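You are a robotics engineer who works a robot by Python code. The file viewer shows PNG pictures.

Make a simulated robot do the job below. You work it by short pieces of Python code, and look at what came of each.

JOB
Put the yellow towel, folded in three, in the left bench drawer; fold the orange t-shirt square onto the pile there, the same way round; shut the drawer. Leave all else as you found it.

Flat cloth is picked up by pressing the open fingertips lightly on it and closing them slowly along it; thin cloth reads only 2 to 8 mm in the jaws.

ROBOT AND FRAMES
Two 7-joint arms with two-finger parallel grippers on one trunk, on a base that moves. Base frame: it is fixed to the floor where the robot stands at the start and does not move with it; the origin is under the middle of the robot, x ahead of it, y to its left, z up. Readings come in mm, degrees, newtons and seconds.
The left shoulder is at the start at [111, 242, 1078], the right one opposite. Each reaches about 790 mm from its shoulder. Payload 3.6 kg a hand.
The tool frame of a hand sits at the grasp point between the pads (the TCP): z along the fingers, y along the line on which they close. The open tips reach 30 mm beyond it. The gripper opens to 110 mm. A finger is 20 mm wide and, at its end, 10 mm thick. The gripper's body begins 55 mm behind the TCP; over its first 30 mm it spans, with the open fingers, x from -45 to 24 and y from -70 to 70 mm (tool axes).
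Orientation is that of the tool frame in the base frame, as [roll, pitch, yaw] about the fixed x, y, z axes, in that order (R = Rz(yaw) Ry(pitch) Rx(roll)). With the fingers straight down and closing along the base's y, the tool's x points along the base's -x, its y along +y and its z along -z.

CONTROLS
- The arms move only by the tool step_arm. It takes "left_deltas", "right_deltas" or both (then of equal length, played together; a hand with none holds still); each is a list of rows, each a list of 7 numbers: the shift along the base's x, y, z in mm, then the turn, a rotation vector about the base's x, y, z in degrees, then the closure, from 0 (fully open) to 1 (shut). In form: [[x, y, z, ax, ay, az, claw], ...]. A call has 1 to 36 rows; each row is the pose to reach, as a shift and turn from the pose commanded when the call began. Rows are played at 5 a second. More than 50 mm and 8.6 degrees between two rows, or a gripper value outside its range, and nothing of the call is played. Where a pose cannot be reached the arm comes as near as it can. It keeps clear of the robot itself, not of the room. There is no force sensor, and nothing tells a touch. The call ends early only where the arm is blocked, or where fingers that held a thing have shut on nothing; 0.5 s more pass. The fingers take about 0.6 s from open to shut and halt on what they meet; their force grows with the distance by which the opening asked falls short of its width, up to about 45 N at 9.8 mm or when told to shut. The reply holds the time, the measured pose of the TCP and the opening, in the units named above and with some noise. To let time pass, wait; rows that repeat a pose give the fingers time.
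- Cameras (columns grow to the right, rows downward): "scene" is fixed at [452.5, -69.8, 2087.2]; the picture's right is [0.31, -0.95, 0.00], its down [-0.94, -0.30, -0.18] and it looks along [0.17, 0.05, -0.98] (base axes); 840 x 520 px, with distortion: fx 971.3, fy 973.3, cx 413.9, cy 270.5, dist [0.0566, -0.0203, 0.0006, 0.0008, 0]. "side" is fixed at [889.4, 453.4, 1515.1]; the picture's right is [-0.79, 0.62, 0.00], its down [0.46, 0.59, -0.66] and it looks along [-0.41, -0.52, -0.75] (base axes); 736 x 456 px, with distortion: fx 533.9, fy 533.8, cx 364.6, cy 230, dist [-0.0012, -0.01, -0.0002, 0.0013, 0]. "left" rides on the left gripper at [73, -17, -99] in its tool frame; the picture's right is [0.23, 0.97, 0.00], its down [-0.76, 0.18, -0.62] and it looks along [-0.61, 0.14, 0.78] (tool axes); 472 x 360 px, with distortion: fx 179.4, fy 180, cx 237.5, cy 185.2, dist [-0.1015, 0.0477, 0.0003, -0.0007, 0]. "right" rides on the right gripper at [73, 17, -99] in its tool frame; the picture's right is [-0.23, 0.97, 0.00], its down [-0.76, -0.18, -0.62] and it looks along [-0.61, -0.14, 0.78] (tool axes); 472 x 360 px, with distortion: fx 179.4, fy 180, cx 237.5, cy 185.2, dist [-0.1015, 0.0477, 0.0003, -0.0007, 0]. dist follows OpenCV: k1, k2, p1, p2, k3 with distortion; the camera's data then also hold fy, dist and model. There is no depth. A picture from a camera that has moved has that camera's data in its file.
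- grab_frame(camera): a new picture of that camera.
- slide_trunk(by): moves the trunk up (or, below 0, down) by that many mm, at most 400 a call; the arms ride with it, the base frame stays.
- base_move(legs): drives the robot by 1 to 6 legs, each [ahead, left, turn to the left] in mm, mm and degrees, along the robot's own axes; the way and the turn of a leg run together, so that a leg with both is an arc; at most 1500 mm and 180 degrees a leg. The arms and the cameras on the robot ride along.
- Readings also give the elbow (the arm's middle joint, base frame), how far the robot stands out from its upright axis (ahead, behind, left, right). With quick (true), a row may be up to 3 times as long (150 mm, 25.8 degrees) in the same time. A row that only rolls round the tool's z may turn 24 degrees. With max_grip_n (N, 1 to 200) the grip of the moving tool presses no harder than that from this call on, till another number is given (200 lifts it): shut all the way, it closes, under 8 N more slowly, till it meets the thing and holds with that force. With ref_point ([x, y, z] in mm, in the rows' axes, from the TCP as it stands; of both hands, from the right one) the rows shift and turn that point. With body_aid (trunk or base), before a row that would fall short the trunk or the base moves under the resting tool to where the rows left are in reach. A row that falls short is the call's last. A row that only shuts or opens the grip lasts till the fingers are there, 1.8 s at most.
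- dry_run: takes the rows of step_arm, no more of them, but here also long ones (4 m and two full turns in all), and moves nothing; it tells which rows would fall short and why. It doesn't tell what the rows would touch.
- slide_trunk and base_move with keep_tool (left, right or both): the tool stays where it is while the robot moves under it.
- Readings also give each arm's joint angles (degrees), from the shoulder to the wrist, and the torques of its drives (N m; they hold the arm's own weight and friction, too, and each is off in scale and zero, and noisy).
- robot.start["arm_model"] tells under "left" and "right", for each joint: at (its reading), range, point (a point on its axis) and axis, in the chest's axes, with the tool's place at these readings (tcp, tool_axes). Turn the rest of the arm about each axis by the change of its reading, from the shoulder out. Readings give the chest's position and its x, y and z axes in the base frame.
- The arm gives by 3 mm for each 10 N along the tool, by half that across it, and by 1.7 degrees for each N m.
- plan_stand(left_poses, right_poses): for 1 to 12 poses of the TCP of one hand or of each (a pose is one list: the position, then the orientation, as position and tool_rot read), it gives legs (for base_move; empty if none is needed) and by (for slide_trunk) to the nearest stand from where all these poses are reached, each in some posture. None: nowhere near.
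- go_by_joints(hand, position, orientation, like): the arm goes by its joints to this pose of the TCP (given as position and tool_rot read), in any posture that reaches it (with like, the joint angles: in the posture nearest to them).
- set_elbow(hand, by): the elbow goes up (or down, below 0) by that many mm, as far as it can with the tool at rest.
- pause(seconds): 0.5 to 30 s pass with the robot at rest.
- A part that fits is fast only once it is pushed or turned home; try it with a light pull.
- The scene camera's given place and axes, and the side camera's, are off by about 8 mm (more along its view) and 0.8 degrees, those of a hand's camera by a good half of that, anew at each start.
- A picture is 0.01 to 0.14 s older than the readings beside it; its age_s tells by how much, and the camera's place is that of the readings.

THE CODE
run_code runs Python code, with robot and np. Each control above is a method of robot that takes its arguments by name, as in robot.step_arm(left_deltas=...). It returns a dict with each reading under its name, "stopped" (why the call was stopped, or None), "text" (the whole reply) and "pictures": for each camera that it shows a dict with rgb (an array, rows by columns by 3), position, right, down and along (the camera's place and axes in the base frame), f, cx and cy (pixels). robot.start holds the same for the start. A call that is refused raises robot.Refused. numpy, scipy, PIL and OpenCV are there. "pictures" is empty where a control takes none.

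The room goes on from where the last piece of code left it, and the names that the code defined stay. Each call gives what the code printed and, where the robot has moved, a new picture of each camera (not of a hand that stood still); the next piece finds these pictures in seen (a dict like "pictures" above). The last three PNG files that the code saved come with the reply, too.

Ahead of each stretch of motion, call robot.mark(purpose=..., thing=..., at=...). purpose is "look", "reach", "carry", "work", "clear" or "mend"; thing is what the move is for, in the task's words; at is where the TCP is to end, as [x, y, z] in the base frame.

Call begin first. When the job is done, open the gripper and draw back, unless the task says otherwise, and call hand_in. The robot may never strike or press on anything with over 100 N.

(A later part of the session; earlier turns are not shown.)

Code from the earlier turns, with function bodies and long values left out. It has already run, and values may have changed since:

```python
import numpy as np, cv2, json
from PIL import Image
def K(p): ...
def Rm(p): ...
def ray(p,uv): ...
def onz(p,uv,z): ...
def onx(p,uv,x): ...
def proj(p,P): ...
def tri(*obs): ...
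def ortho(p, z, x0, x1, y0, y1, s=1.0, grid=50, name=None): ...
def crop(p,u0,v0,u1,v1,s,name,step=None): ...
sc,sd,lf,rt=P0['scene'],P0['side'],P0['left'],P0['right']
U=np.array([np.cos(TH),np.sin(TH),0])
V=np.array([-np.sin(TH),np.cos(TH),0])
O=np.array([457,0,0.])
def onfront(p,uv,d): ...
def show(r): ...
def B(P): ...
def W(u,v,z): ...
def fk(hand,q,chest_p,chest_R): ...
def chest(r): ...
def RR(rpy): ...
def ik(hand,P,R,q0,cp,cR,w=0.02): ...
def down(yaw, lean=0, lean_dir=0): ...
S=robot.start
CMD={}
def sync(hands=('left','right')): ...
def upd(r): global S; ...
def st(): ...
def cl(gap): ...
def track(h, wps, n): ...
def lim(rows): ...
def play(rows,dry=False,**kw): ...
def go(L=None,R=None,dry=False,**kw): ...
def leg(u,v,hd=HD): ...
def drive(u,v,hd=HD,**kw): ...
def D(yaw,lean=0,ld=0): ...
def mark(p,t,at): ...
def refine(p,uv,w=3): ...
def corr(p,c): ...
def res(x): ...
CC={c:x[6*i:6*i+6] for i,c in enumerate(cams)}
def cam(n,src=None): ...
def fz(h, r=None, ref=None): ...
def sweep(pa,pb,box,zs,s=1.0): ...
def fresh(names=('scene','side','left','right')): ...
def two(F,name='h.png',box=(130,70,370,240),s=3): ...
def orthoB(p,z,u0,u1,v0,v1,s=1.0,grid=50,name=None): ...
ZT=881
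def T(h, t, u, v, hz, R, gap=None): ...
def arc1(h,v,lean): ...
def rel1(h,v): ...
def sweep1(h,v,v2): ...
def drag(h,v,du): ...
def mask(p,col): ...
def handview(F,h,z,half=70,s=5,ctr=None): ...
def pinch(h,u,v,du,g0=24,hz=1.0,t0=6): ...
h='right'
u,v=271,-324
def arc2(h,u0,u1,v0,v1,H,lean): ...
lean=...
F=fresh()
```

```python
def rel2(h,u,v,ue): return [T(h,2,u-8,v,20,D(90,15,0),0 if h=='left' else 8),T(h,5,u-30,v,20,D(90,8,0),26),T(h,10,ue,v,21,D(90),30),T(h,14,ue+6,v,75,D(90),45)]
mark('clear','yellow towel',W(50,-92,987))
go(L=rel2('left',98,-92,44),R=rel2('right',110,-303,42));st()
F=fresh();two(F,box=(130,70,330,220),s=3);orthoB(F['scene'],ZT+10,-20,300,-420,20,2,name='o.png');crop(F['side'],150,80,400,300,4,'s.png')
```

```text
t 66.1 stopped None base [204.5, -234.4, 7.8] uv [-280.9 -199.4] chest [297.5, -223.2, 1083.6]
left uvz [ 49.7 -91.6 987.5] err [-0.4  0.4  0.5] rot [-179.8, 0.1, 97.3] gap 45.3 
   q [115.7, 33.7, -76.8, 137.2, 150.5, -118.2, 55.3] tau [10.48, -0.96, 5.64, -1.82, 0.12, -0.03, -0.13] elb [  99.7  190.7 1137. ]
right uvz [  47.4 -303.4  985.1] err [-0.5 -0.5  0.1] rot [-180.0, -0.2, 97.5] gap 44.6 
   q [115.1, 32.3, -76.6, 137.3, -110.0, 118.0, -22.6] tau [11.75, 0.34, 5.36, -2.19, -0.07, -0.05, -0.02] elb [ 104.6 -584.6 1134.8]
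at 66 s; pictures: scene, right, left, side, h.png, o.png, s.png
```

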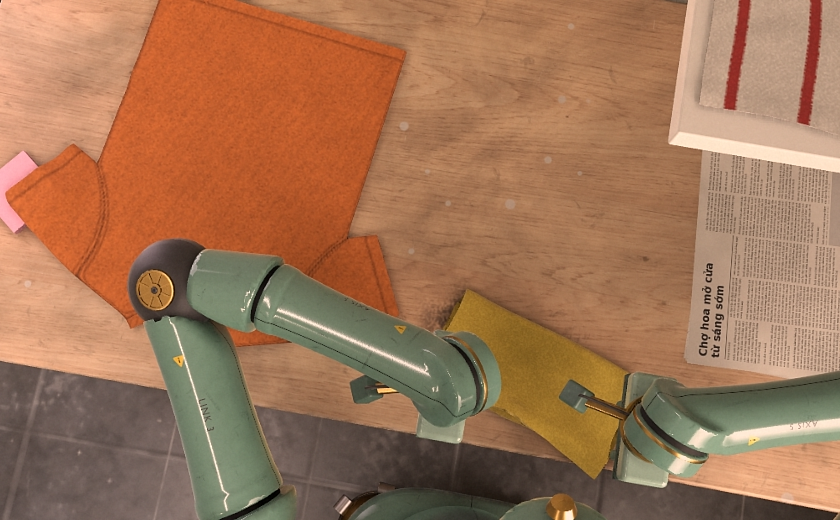

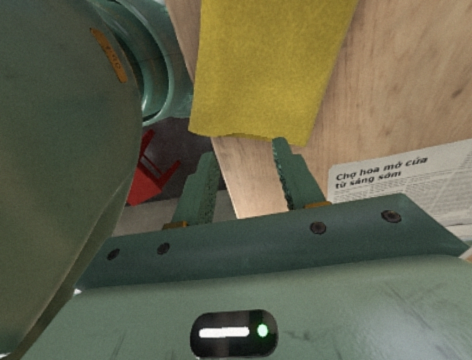

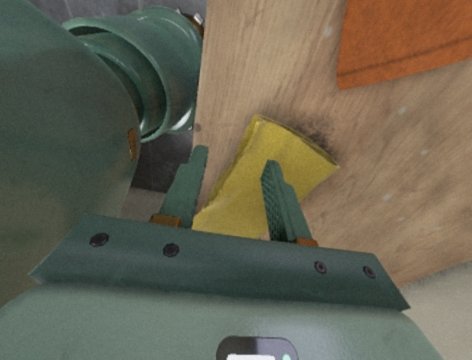

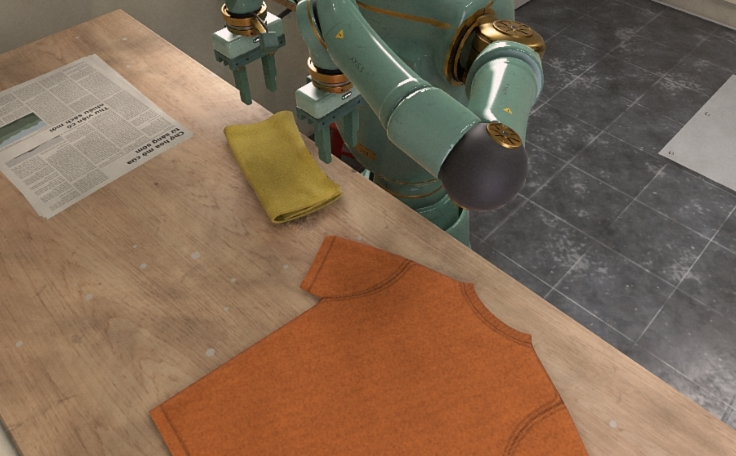

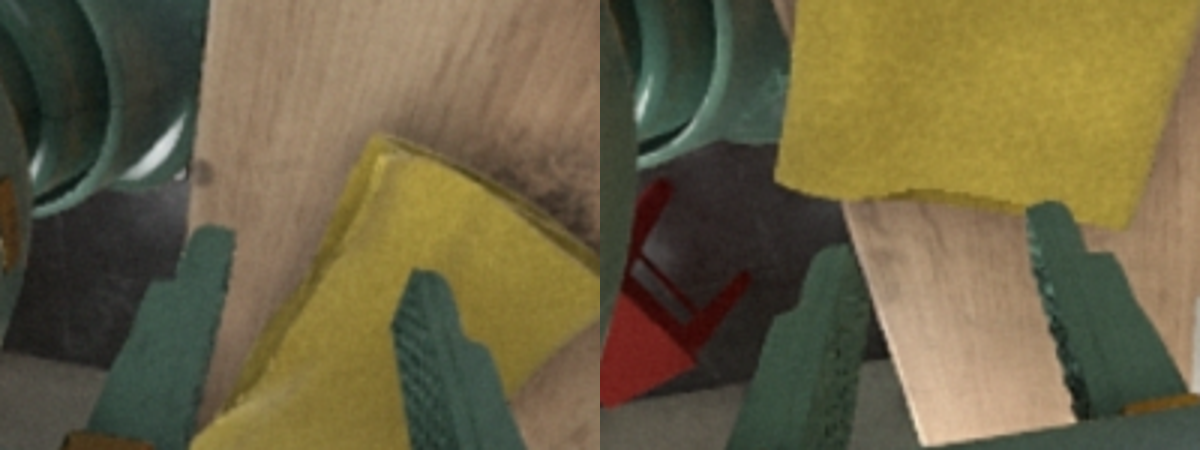

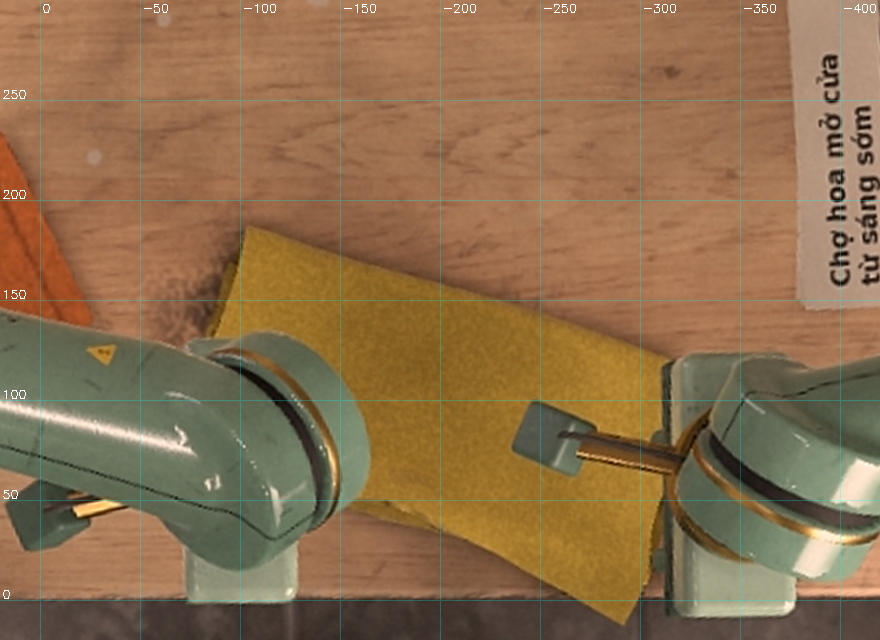

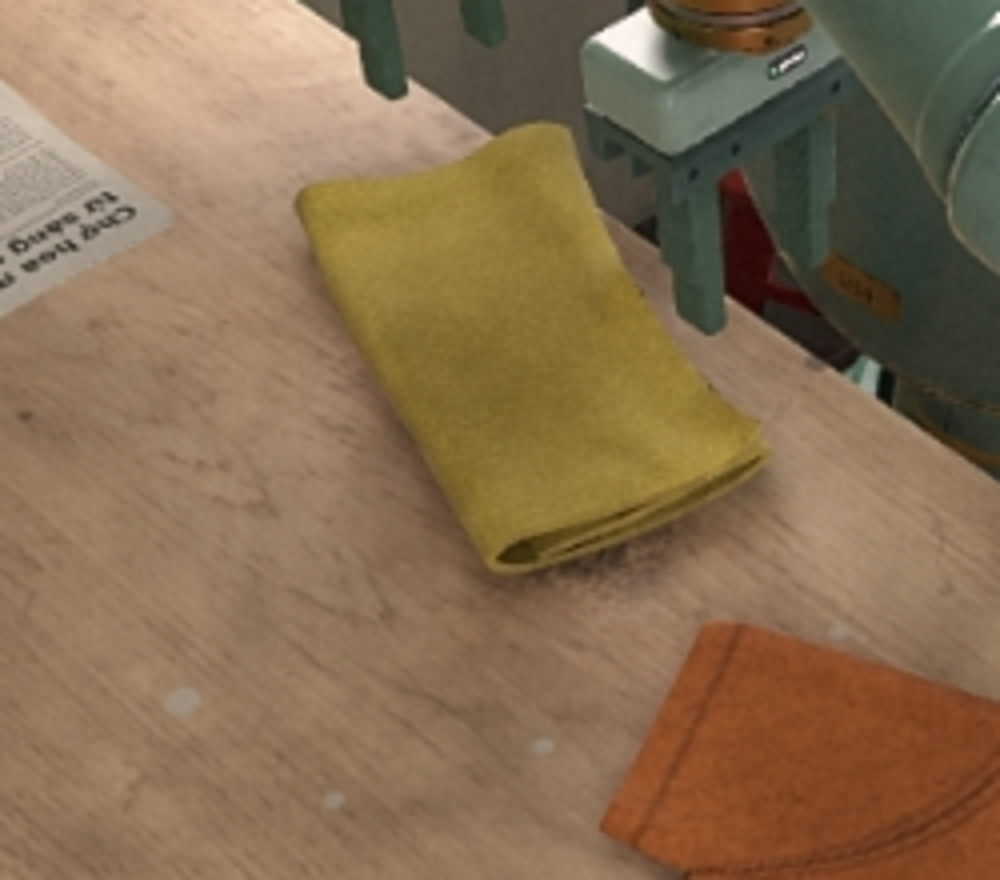

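```python
q=corr(sd,CC['side'])
print('sheet',B(onz(q,[(660,154),(735,76),(735,190)],0)))
for z in(0,300,700): print(z,B(onz(q,[(660,154)],z)))
print('bin',B(onz(q,[(430,107)],0)),'stool',B(onz(q,[(418,171),(396,200)],0)),B(onz(q,[(394,148),(424,107)],380)))
for z in(700,800,900): print('side table',z,B(onz(q,[(275,0),(350,35)],z)).tolist())
print('rear wall',B(onz(q,[(660,0),(735,25)],0)))
crop(F['side'],500,0,736,260,4,'s.png',20)
```

```text
sheet [[-1668.2    61.7     0. ]
 [-2523.7    66.1     0. ]
 [-1669.2   376.3     0. ]]
0 [[-1668.2    61.7     0. ]]
300 [[-1240.3   127.8   300. ]]
700 [[-669.8  215.8  700. ]]
bin [[-1227.7  -859.5     0. ]] stool [[-850.2 -607.3    0. ]
 [-660.4 -557.9    0. ]] [[-542.5 -483.3  380. ]
 [-781.5 -559.2  380. ]]
side table 700 [[-523.9, -1011.3, 700.0], [-540.1, -678.4, 700.0]]
side table 800 [[-399.3, -838.0, 800.0], [-413.4, -546.1, 800.0]]
side table 900 [[-274.6, -664.6, 900.0], [-286.8, -413.8, 900.0]]
rear wall [[-3053.9  -570.7     0. ]
 [-3066.   -130.      0. ]]
at 66 s; pictures: s.png
```

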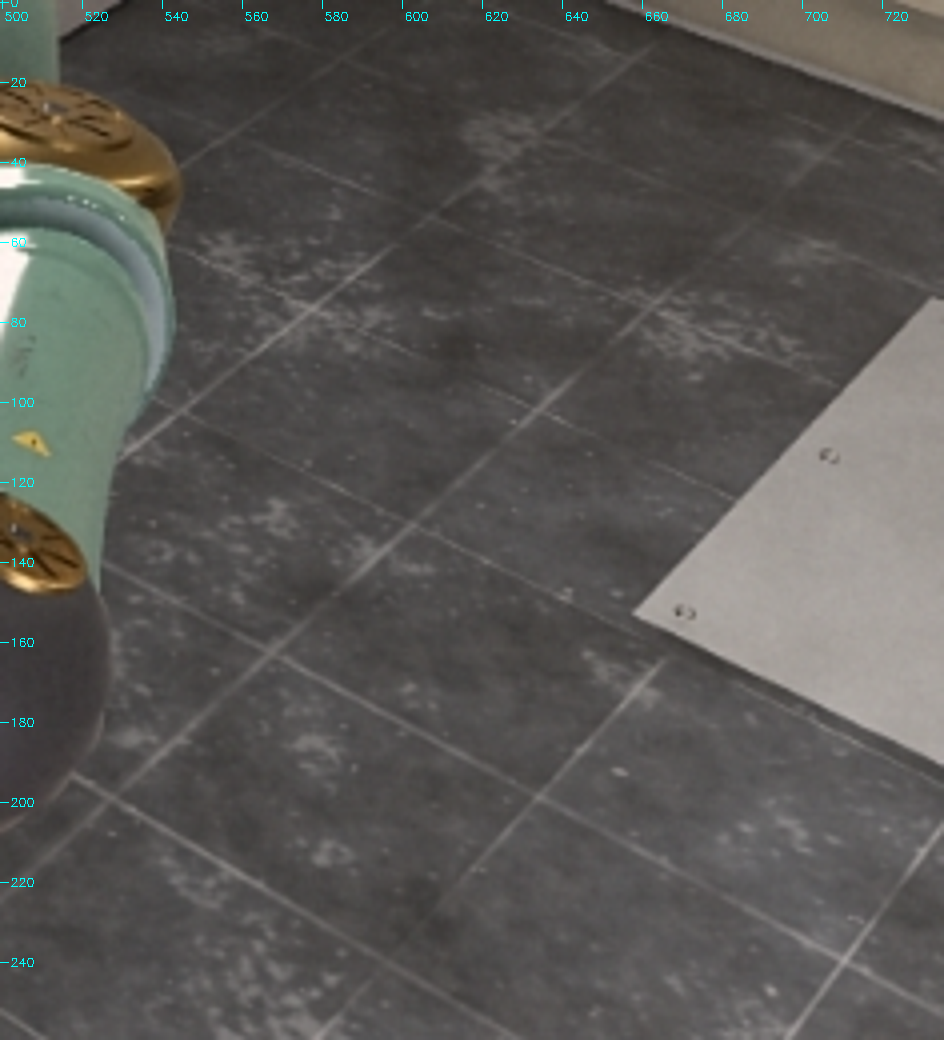

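```python
mark('reach','left bench drawer',W(15,120,780))
drive(-580,-105);st()
F=fresh();F4=F
Image.fromarray(np.hstack([np.array(Image.fromarray(F[h]['rgb']).crop((236,0,472,300)).resize((708,900),Image.BICUBIC)) for h in('left','right')])).save('h.png')
```

```text
t 69.0 stopped None base [-104.7, -179.8, 7.5] uv [-580.4 -104.9] chest [-10.0, -168.3, 1083.5]
left uvz [-247.1    2.4  987.1] err [0. 0. 0.] rot [-179.8, 0.0, 97.1] gap 45.3 
   q [115.6, 33.7, -76.8, 137.1, 150.4, -118.3, 55.3] tau [10.11, 0.18, 5.38, -2.16, 0.09, -0.06, -0.18] elb [-196.6  285.1 1137. ]
right uvz [-250.2 -209.   985.4] err [0. 0. 0.] rot [-180.0, -0.2, 97.4] gap 44.6 
   q [115.1, 32.2, -76.7, 137.3, -110.0, 118.1, -22.7] tau [12.16, 0.88, 5.41, -2.35, -0.07, -0.04, -0.01] elb [-193.6 -490.9 1135. ]
at 69 s; pictures: scene, right, left, side, h.png
```

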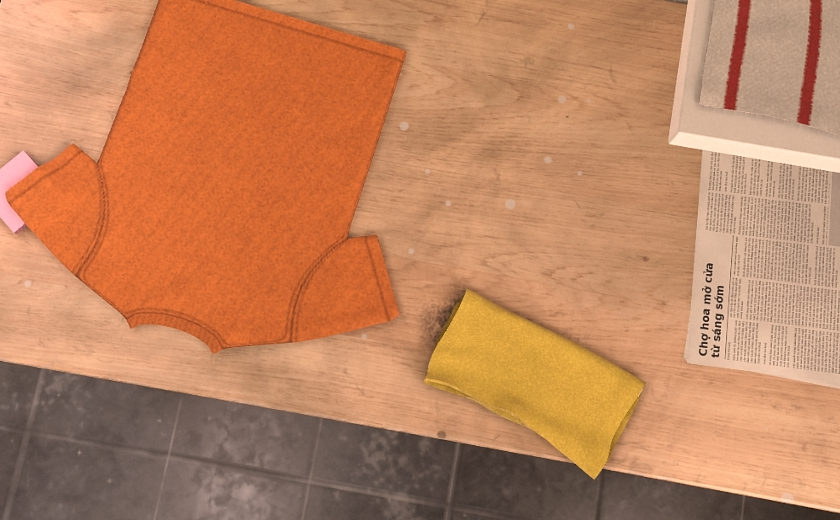

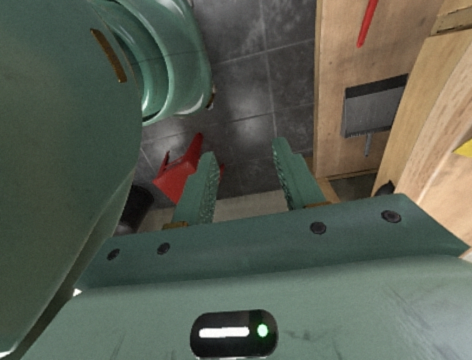

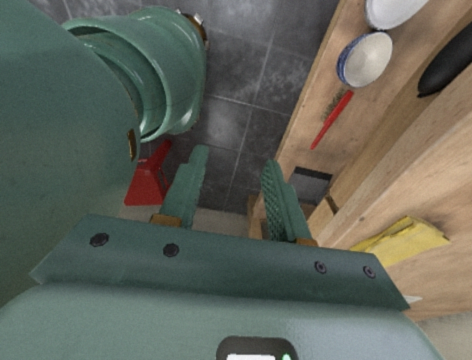

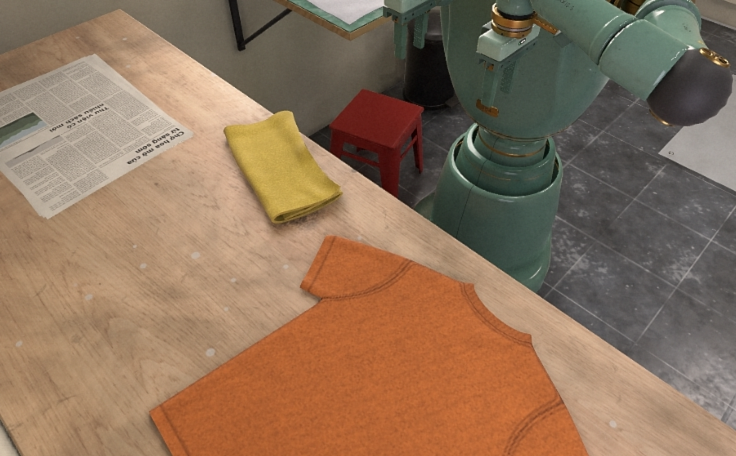

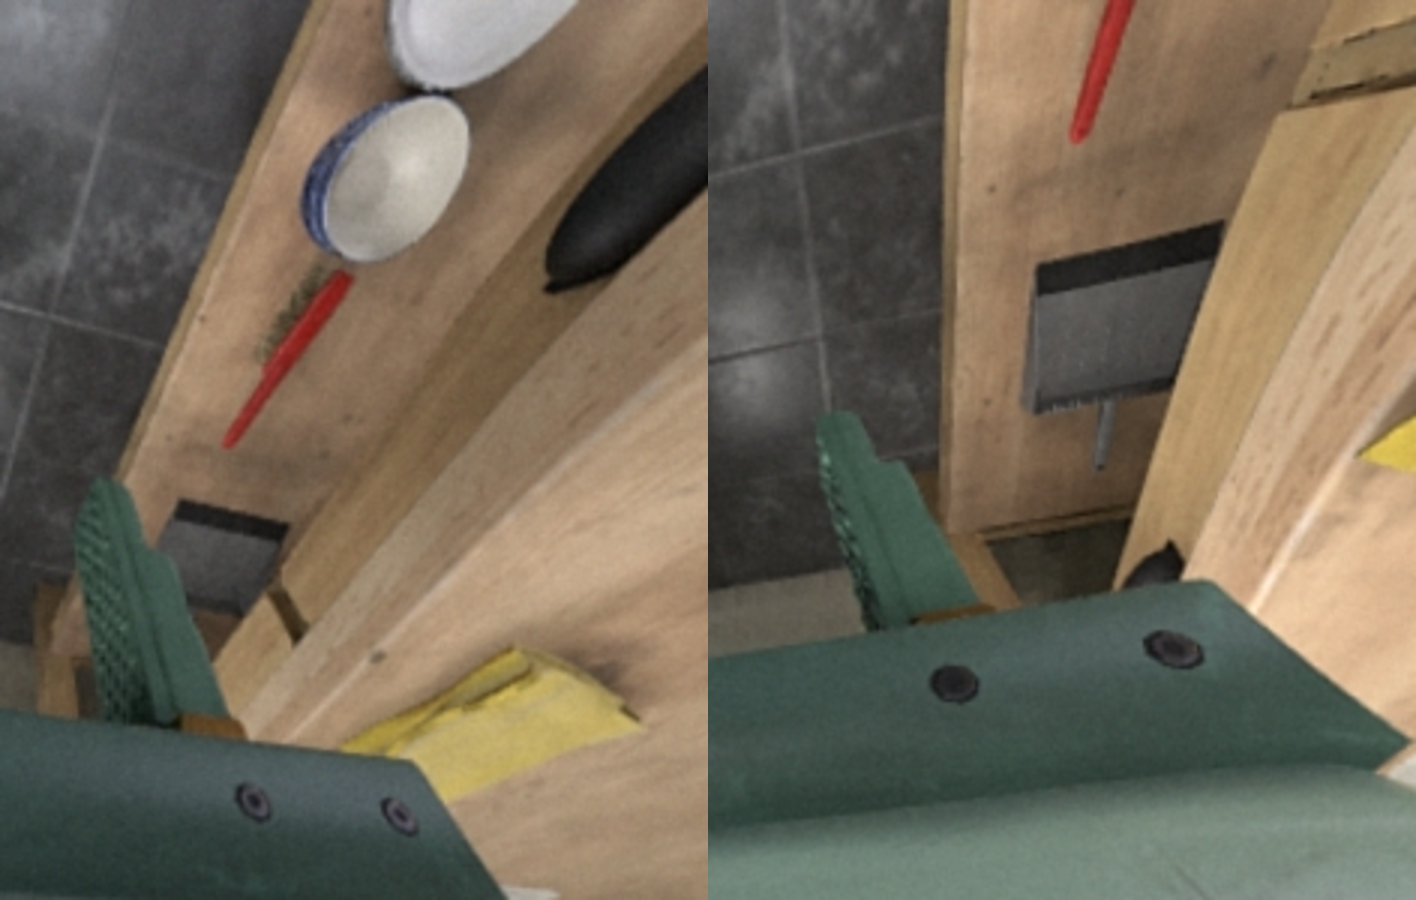

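```python
rt0=corr(rt,CC['right'])
print('gap lower corner (right drawer, left end)',B(tri((F['right'],(426.5,37.5)),(F['left'],(325,197)))[0]),tri((F['right'],(426.5,37.5)),(F['left'],(325,197)),(rt0,(243,153)))) 
print(B(tri((F['right'],(426.5,37.5)),(F['left'],(325,197)),(rt0,(243,153)))[0]))
print('cup right tip',B(tri((F['left'],(418,96)),(rt0,(366.5,116.5)))[0]))
def front(p,u,v0,v1,z0,z1,s=2,grid=50):
    q=dict(p);M=np.array([[0,0,1],V,-U])
    q['position']=M@(p['position']-O)
    for k in('right','down','along'): q[k]=M@p[k]
    return ortho(q,-u,z0,z1,v0,v1,s,grid)
Image.fromarray(np.vstack([front(F['left'],25,-300,350,680,900),front(F['right'],25,-650,0,680,900)])).save('o.png')
```

```text
gap lower corner (right drawer, left end) [[  61.1 -200.1  705.3]] (array([ 544.1, -189.6,  705.5]), [0.9, 1.9, 1.9])
[[  61.6 -199.3  705.5]]
cup right tip [[ 38.5  84.8 769.6]]
at 69 s; pictures: o.png
```

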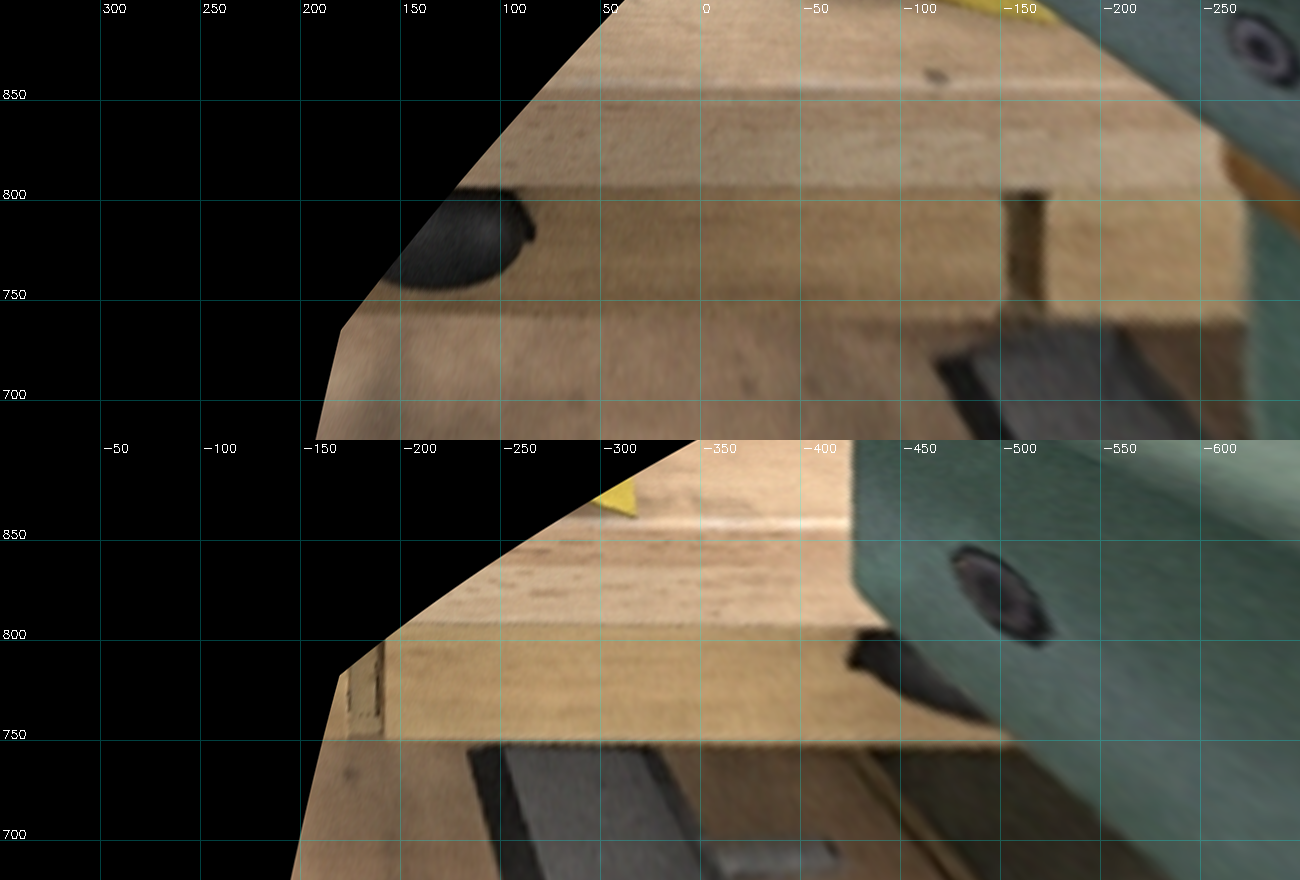

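```python
wp=[(9,W(-190,95,880),D(90,45,0),60),(18,W(-95,133,770),D(90,88,0),70)]
q=np.array(S['left_joint angles'])
for w in wp+[(0,W(25,133,770),D(90,88,0),0),(0,W(-150,133,770),D(90,88,0),0),(0,W(-330,133,770),D(90,88,0),0)]:
    q,er=ik('left',w[1],w[2],q,*chest(S));print(q.round(0),round(er,1),B(fk('left',q,*chest(S))[2][3]))
go(L=wp+[(24,W(25,133,770),None,None),(36,W(-330,133,770),None,None)],dry=True)
```

```text
[ 132.   31. -140.  144.   62.  -87.   64.] 77.4 [[-209.7  279.5 1187.7]]
[  90.   39. -147.  120.    7. -132.   94.] 0.0 [[-227.3  319.   990.9]]
[  98.   31. -147.  101.    6. -106.   90.] 0.0 [[-194.2  281.8 1023.2]]
[  80.   45. -142.  125.   -1. -137.   88.] 0.0 [[-265.1  344.8  959.4]]
[  43.   51. -135.  130.  -16. -162.   91.] 0.0 [[-383.3  365.5  882.1]]
DRY {'left': (44.0, 6.6)} left hand would fall short: row 4, 5, 6, 7, 8, 9, 10, 11, 12, 13, 14, 15, 16, 17, 18, 19, 20, 21, 22, 23, 24, 25, 26, 27, 28, 29, 30, 31, 32, 33, 34, 35, 36 (row 4: joint 4 at its end (1 is at the shoulder); short by 18.0 mm and 5.0 degrees; another posture of the arm reaches the last pose; with body_aid the robot looks for a place from which the rows are in reach)
at 69 s; pictures: scene, side
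```

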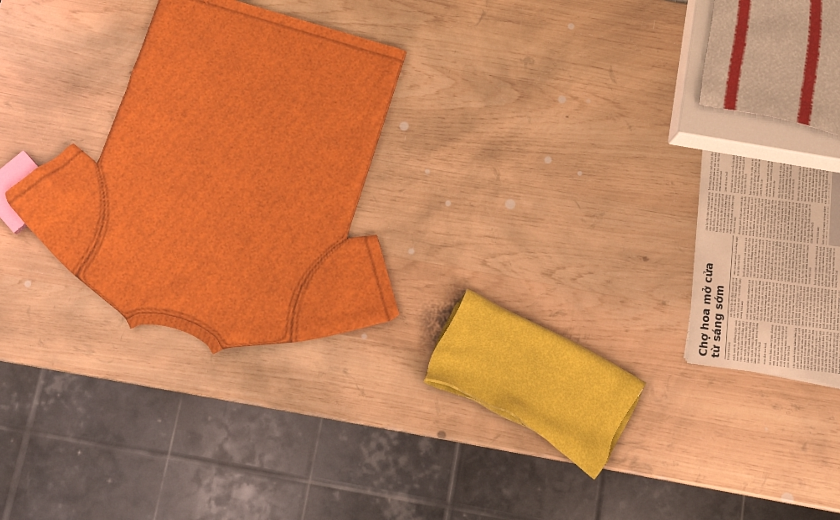

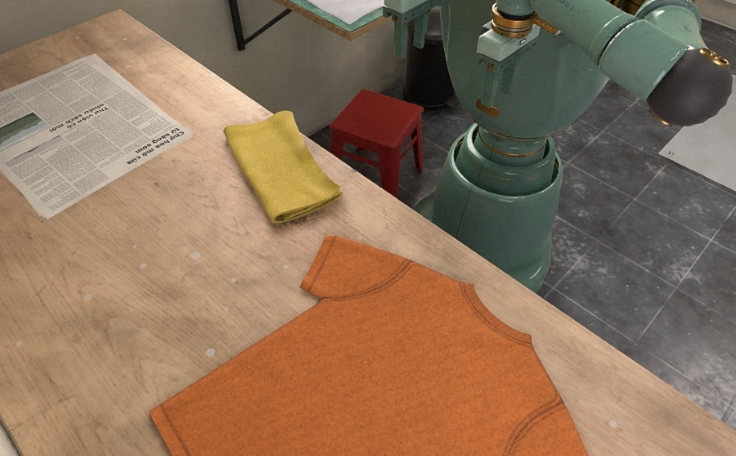

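```python
wp=[(7,W(-135,55,930),D(90,22,0),55),(13,W(-105,110,810),D(90,55,0),65),(20,W(-95,133,770),D(90,88,0),70)]
go(L=wp+[(25,W(25,133,770),None,None),(36,W(-330,133,770),None,None)],dry=True)
```

```text
DRY {'left': (48.3, 6.2)} every row is in reach
at 69 s; pictures: scene, side
```

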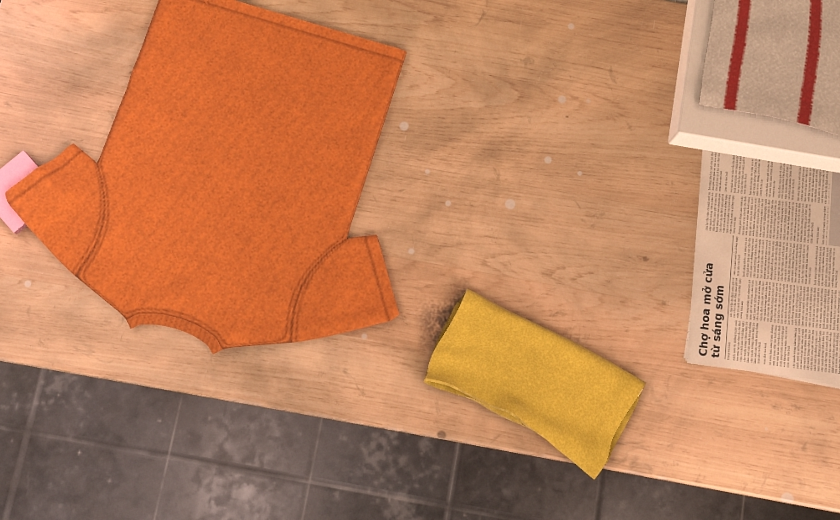

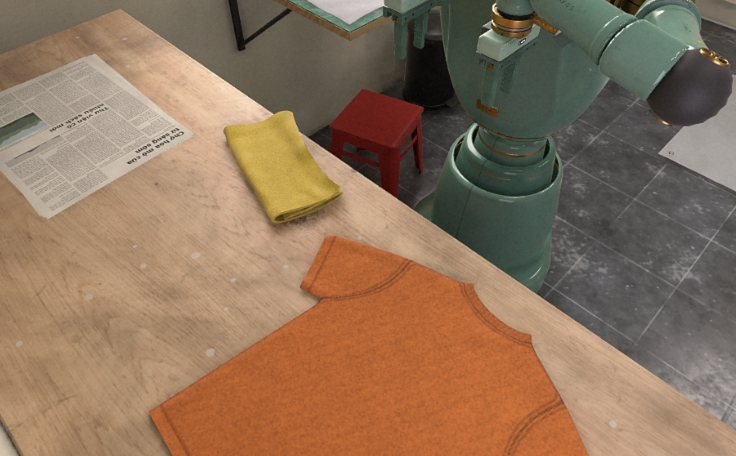

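```python
wp=[(7,W(-135,55,930),D(90,22,0),55),(13,W(-105,110,810),D(90,55,0),65),(20,W(-60,133,765),D(90,90,0),70)]
go(L=wp);st()
F=fresh();F5=F
Image.fromarray(np.rot90(np.array(Image.fromarray(F['left']['rgb']).crop((100,0,400,250)).resize((1200,1000),Image.BICUBIC)))).save('h.png')
crop(F['left'],160,40,340,220,6,'l.png',10)
```

```text
t 73.3 stopped None base [-104.7, -179.8, 7.5] uv [-580.4 -104.9] chest [-9.9, -168.4, 1083.9]
left uvz [-60.2 133.  764.4] err [-0.2 -0.  -0.6] rot [89.9, -0.1, 97.4] gap 68.3 
   q [48.8, 53.1, -89.5, 112.9, -34.1, -87.2, 50.9] tau [7.48, 4.39, 5.04, 4.01, -0.66, -0.74, -0.17] elb [-347.   367.4  904.8]
right uvz [-249.9 -209.1  985.3] err [ 0.3  0.  -0.1] rot [-180.0, -0.2, 97.4] gap 44.6 
   q [115.1, 32.2, -76.7, 137.3, -110.1, 118.0, -22.7] tau [12.1, 0.47, 5.45, -2.32, -0.05, -0.05, -0.05] elb [-193.7 -490.7 1135.8]
at 73 s; pictures: scene, left, side, h.png, l.png
```

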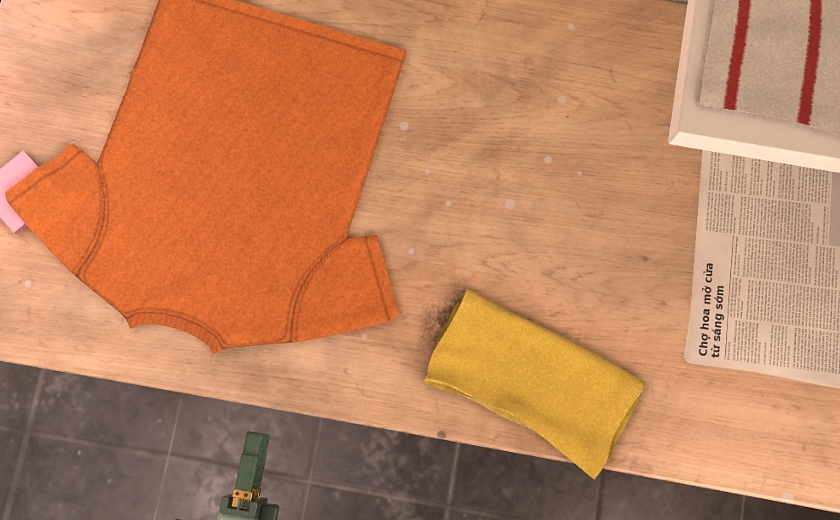

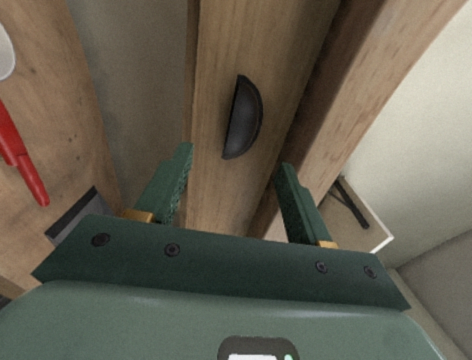

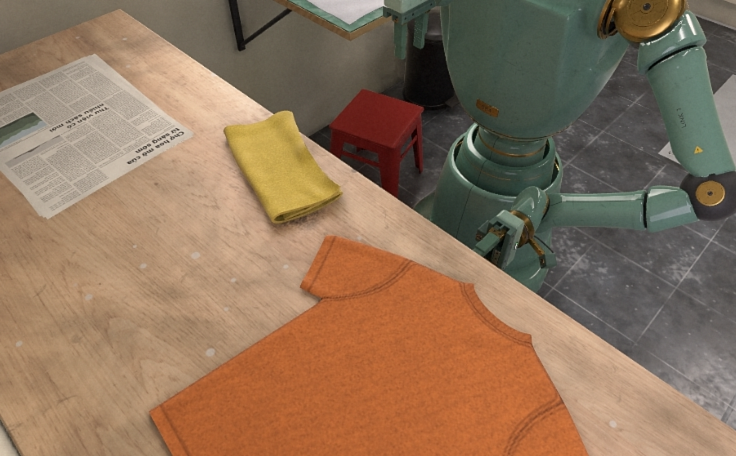

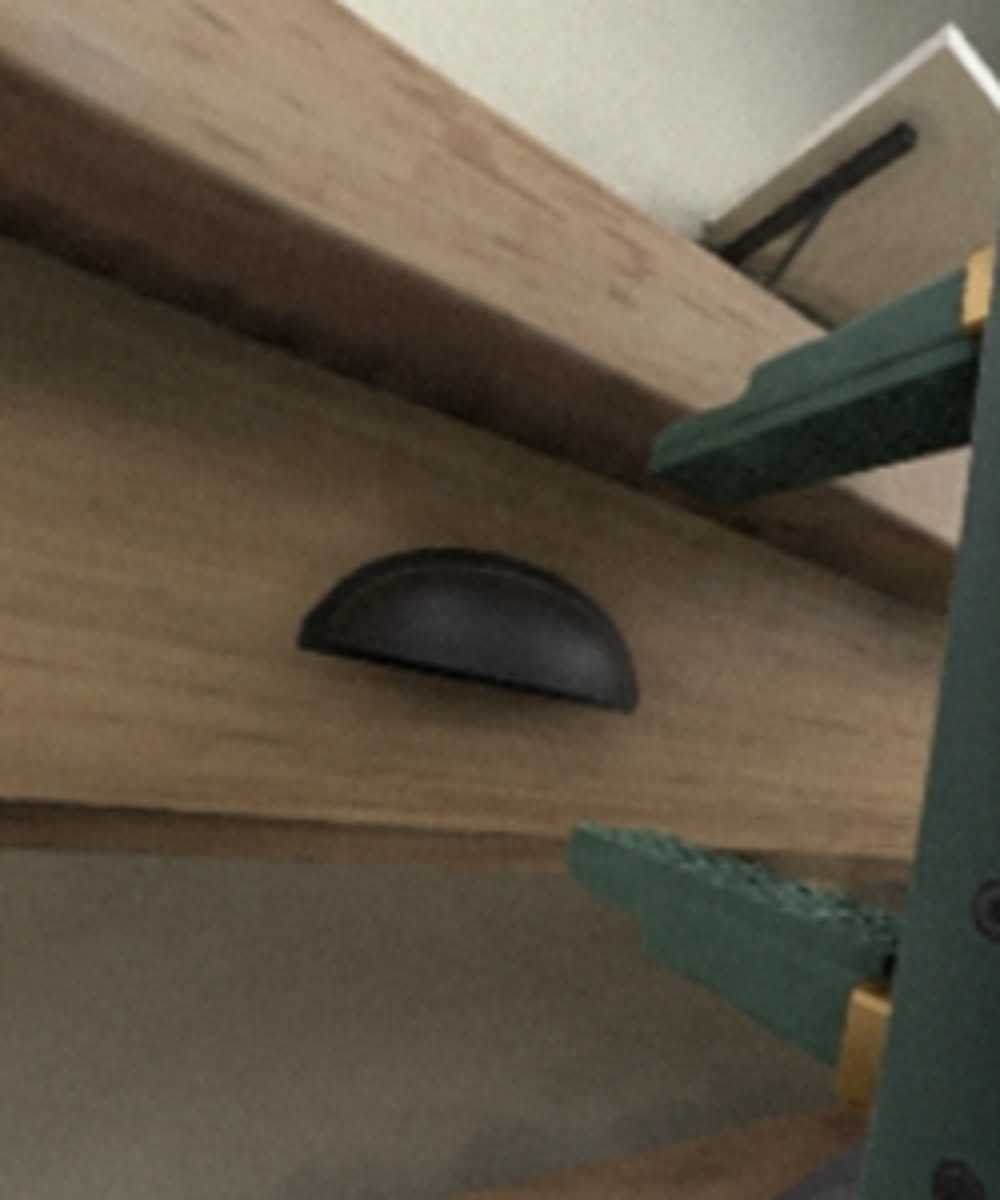

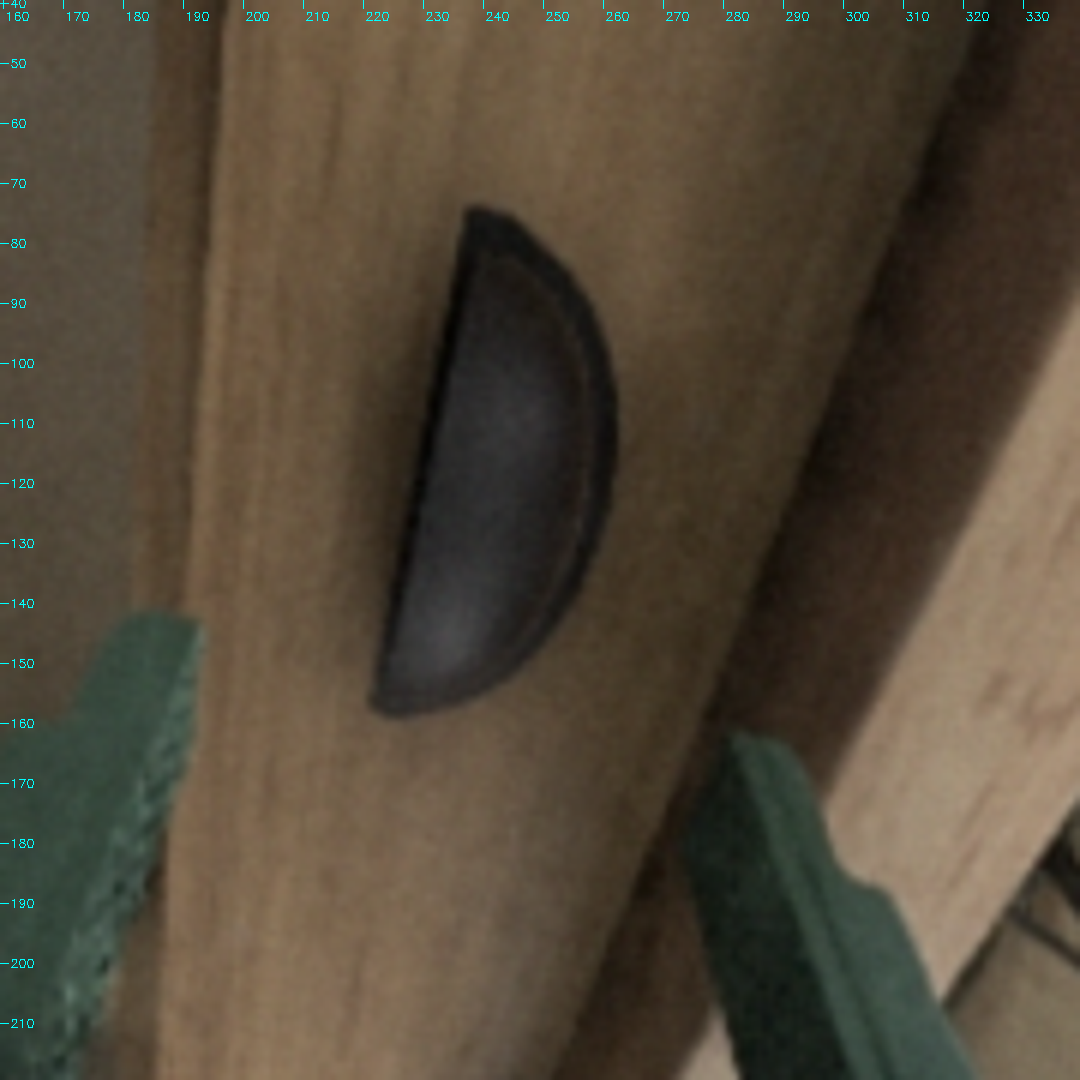

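```python
def onu(p,uv,u):
    r=ray(p,uv);t=((O+U*u-p['position'])@U)/(r@U);return B(p['position']+r*t[:,None])
t=tri((F4['left'],(417.7,97)),(F5['left'],(221,157)));print('cup right tip',B(t[0]),t[1])
t=tri((F5['scene'],(672,142)),(F5['left'],(393,237)));print('shelf',B(t[0]),t[1])
for u in(45,50,55,60): print(u,onu(F5['left'],[(221,157),(237,74),(262.5,112),(257,112),(193,95),(299,100)],u).tolist())
# drawer's lower edge from the two left views
for u in(45,50,55,60,65): print(u,onu(F5['left'],[(191,130)],u)[0,2],onu(F4['left'],[(400,88)],u)[0,2],onu(F4['right'],[(409,80)],u)[0,2])
Image.fromarray(np.hstack([front(F5['left'],50,40,230,690,850,3.5,20),front(F4['left'],50,40,230,690,850,3.5,20)])).save('o.png')
```

```text
cup right tip [[ 53.7  84.6 754.9]] [1.9, 1.9]
shelf [[ 221.2 -200.3 1452.6]] [8.0, 8.0]
45 [[45.0, 91.7, 755.4], [45.0, 185.3, 753.4], [45.0, 156.7, 788.4], [45.0, 155.2, 782.7], [45.0, 156.5, 714.1], [45.0, 178.1, 821.5]]
50 [[50.0, 88.8, 755.5], [50.0, 184.7, 753.5], [50.0, 155.4, 789.4], [50.0, 153.9, 783.6], [50.0, 155.3, 713.3], [50.0, 177.3, 823.3]]
55 [[55.0, 85.9, 755.7], [55.0, 184.2, 753.6], [55.0, 154.1, 790.4], [55.0, 152.6, 784.4], [55.0, 154.0, 712.4], [55.0, 176.6, 825.2]]
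60 [[60.0, 82.9, 755.9], [60.0, 183.7, 753.8], [60.0, 152.9, 791.5], [60.0, 151.3, 785.3], [60.0, 152.7, 711.5], [60.0, 175.9, 827.1]]
45 715.6 716.2 727.5
50 714.7 710.3 721.3
55 713.9 704.4 715.1
60 713.0 698.6 708.8
65 712.2 692.7 702.6
at 73 s; pictures: o.png
```

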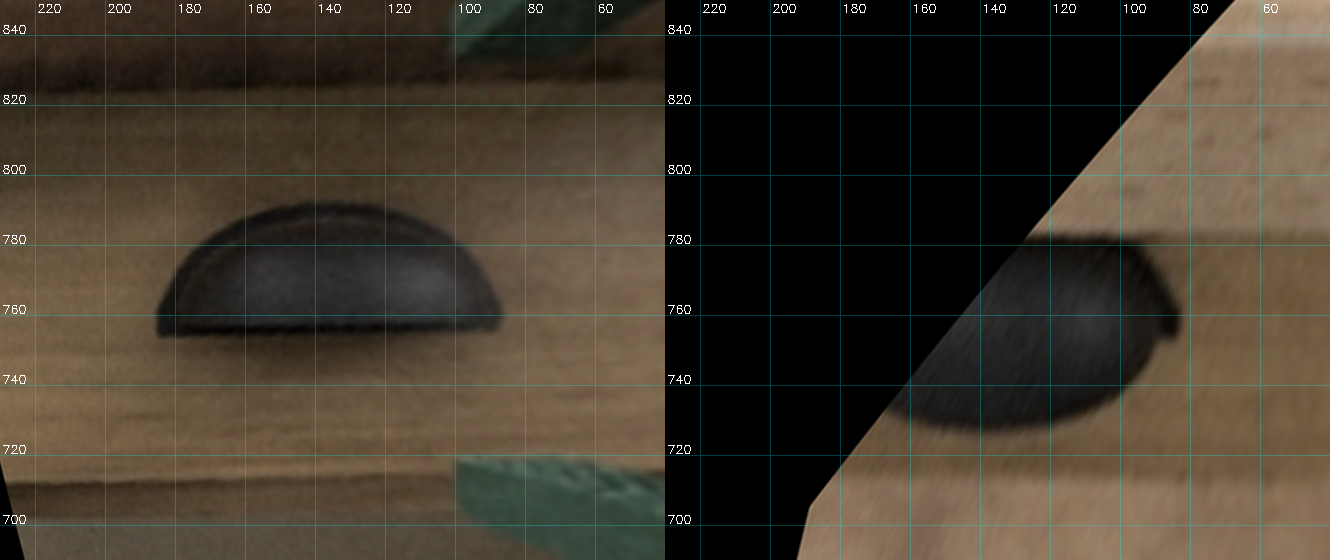

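```python
S5=S
go(L=[(8,W(19,136,770.5),D(90,90,0),52)]);print(fz('left',ref=S5),np.array(S['left_position'])-CMD['left'][0])
go(L=[(1,None,None,0)]);st()
F=fresh(('left',));crop(F['left'],140,60,340,240,5,'l.png',10)
```

```text
[-10.7   0.7   1.6] [ 0.21410978 -0.1164988   0.2       ]
t 76.5 stopped None base [-104.6, -179.8, 7.5] uv [-580.3 -105. ] chest [-10.2, -168.6, 1084.0]
left uvz [ 19.1 135.7 772.6] err [ 0.1 -0.3  2.1] rot [89.6, 0.8, 97.4] gap 33.0 
   q [57.0, 48.3, -88.0, 101.3, -32.0, -76.5, 50.3] tau [7.36, 4.5, 3.68, 1.72, 0.07, -0.24, -0.54] elb [-310.3  348.5  910. ]
right uvz [-250.3 -209.3  985.3] err [ 0.  -0.3 -0.1] rot [-180.0, -0.2, 97.4] gap 44.6 
   q [115.1, 32.2, -76.8, 137.3, -110.1, 118.0, -22.7] tau [12.09, 0.62, 5.42, -2.26, -0.06, -0.06, -0.02] elb [-193.7 -490.7 1135.8]
at 77 s; pictures: scene, left, side, l.png
```

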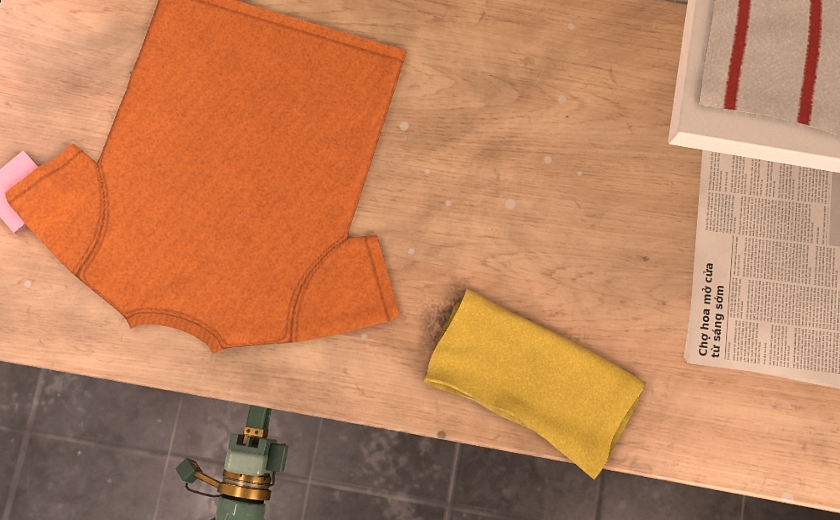

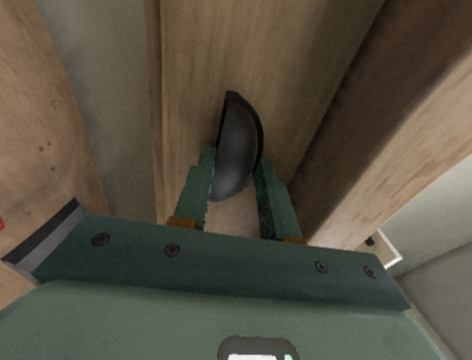

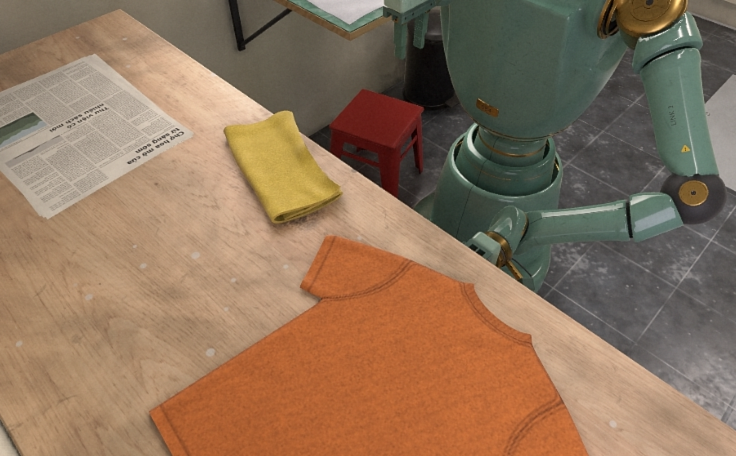

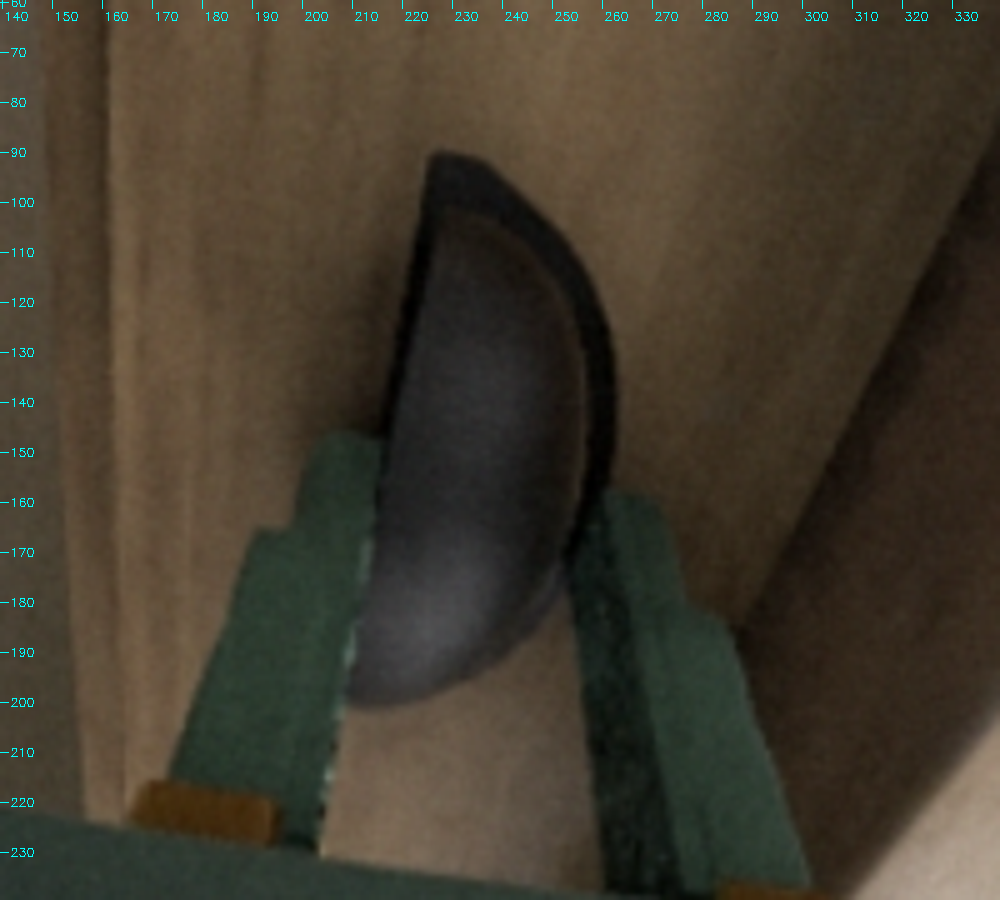

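```python
mark('work','left bench drawer',W(-310,136,773))
ok=go(L=[(14,W(-140,136,773),None,None)]);st();print(fz('left',ref=S5))
F=fresh();F6=F
```

```text
t 79.6 stopped None base [-104.7, -179.8, 7.5] uv [-580.4 -104.9] chest [-9.5, -168.0, 1083.2]
left uvz [-138.1  136.9  772.9] err [ 1.8  1.1 -0.1] rot [89.5, 0.9, 97.7] gap 33.1 
   q [40.1, 58.3, -91.5, 123.6, -38.3, -97.6, 53.8] tau [3.11, 4.86, 2.08, 4.66, -0.73, -0.52, -0.66] elb [-384.9  385.5  906.9]
right uvz [-249.7 -208.8  985.3] err [ 0.5  0.3 -0.1] rot [-180.0, -0.2, 97.4] gap 44.6 
   q [115.2, 32.2, -76.6, 137.3, -110.0, 118.1, -22.7] tau [12.09, 0.39, 5.43, -2.41, -0.05, -0.07, -0.04] elb [-193.8 -491.1 1135.1]
[12.1  0.4  1.1]
at 80 s; pictures: scene, left, side
```

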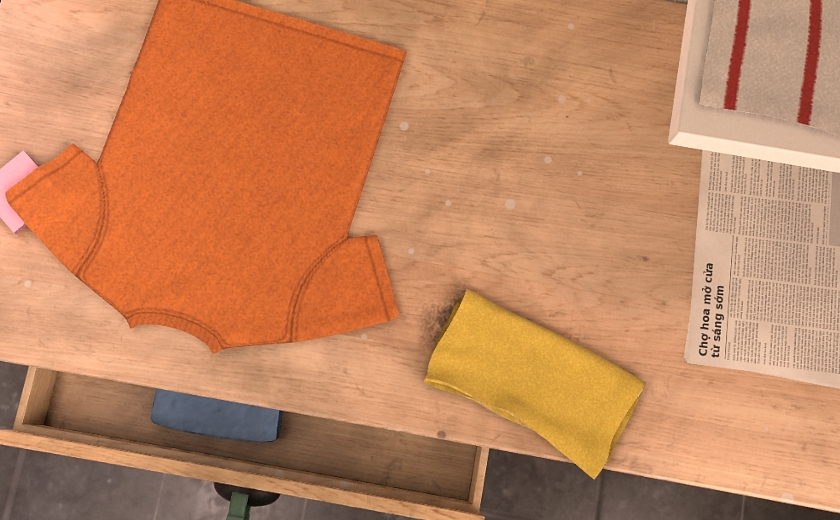

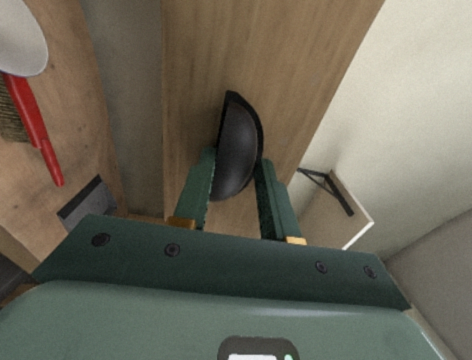

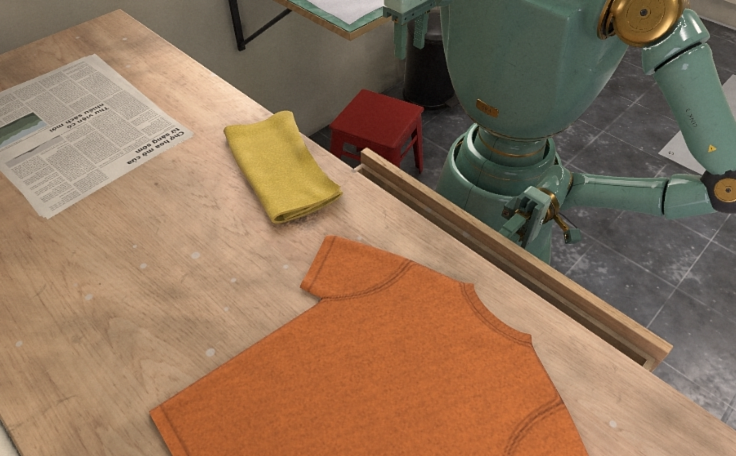

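```python
ok=go(L=[(16,W(-305,137,773),None,None)]);st();print(fz('left',ref=S5))
F=fresh();F6=F
orthoB(F['scene'],760,-350,100,-250,500,1.6,name='o.png');crop(F['side'],340,130,736,400,3,'s.png',20)
```

```text
t 83.2 stopped None base [-104.7, -179.7, 7.5] uv [-580.4 -104.8] chest [-9.5, -167.5, 1083.0]
left uvz [-304.1  138.3  772.5] err [ 0.8  1.4 -0.5] rot [89.8, 0.9, 97.7] gap 33.3 
   q [18.5, 60.8, -100.5, 130.0, -52.6, -119.9, 62.5] tau [-1.84, 4.96, -0.52, 6.02, -1.6, -1.12, -0.61] elb [-458.7  394.2  901.1]
right uvz [-249.8 -208.3  985.4] err [0.3 0.8 0. ] rot [-180.0, -0.2, 97.4] gap 44.6 
   q [115.2, 32.2, -76.6, 137.3, -109.9, 118.1, -22.7] tau [12.28, 0.19, 5.45, -2.44, -0.09, -0.07, -0.03] elb [-193.8 -491.1 1135.1]
[30.5  2.6 -7.5]
at 83 s; pictures: scene, left, side, o.png, s.png
```

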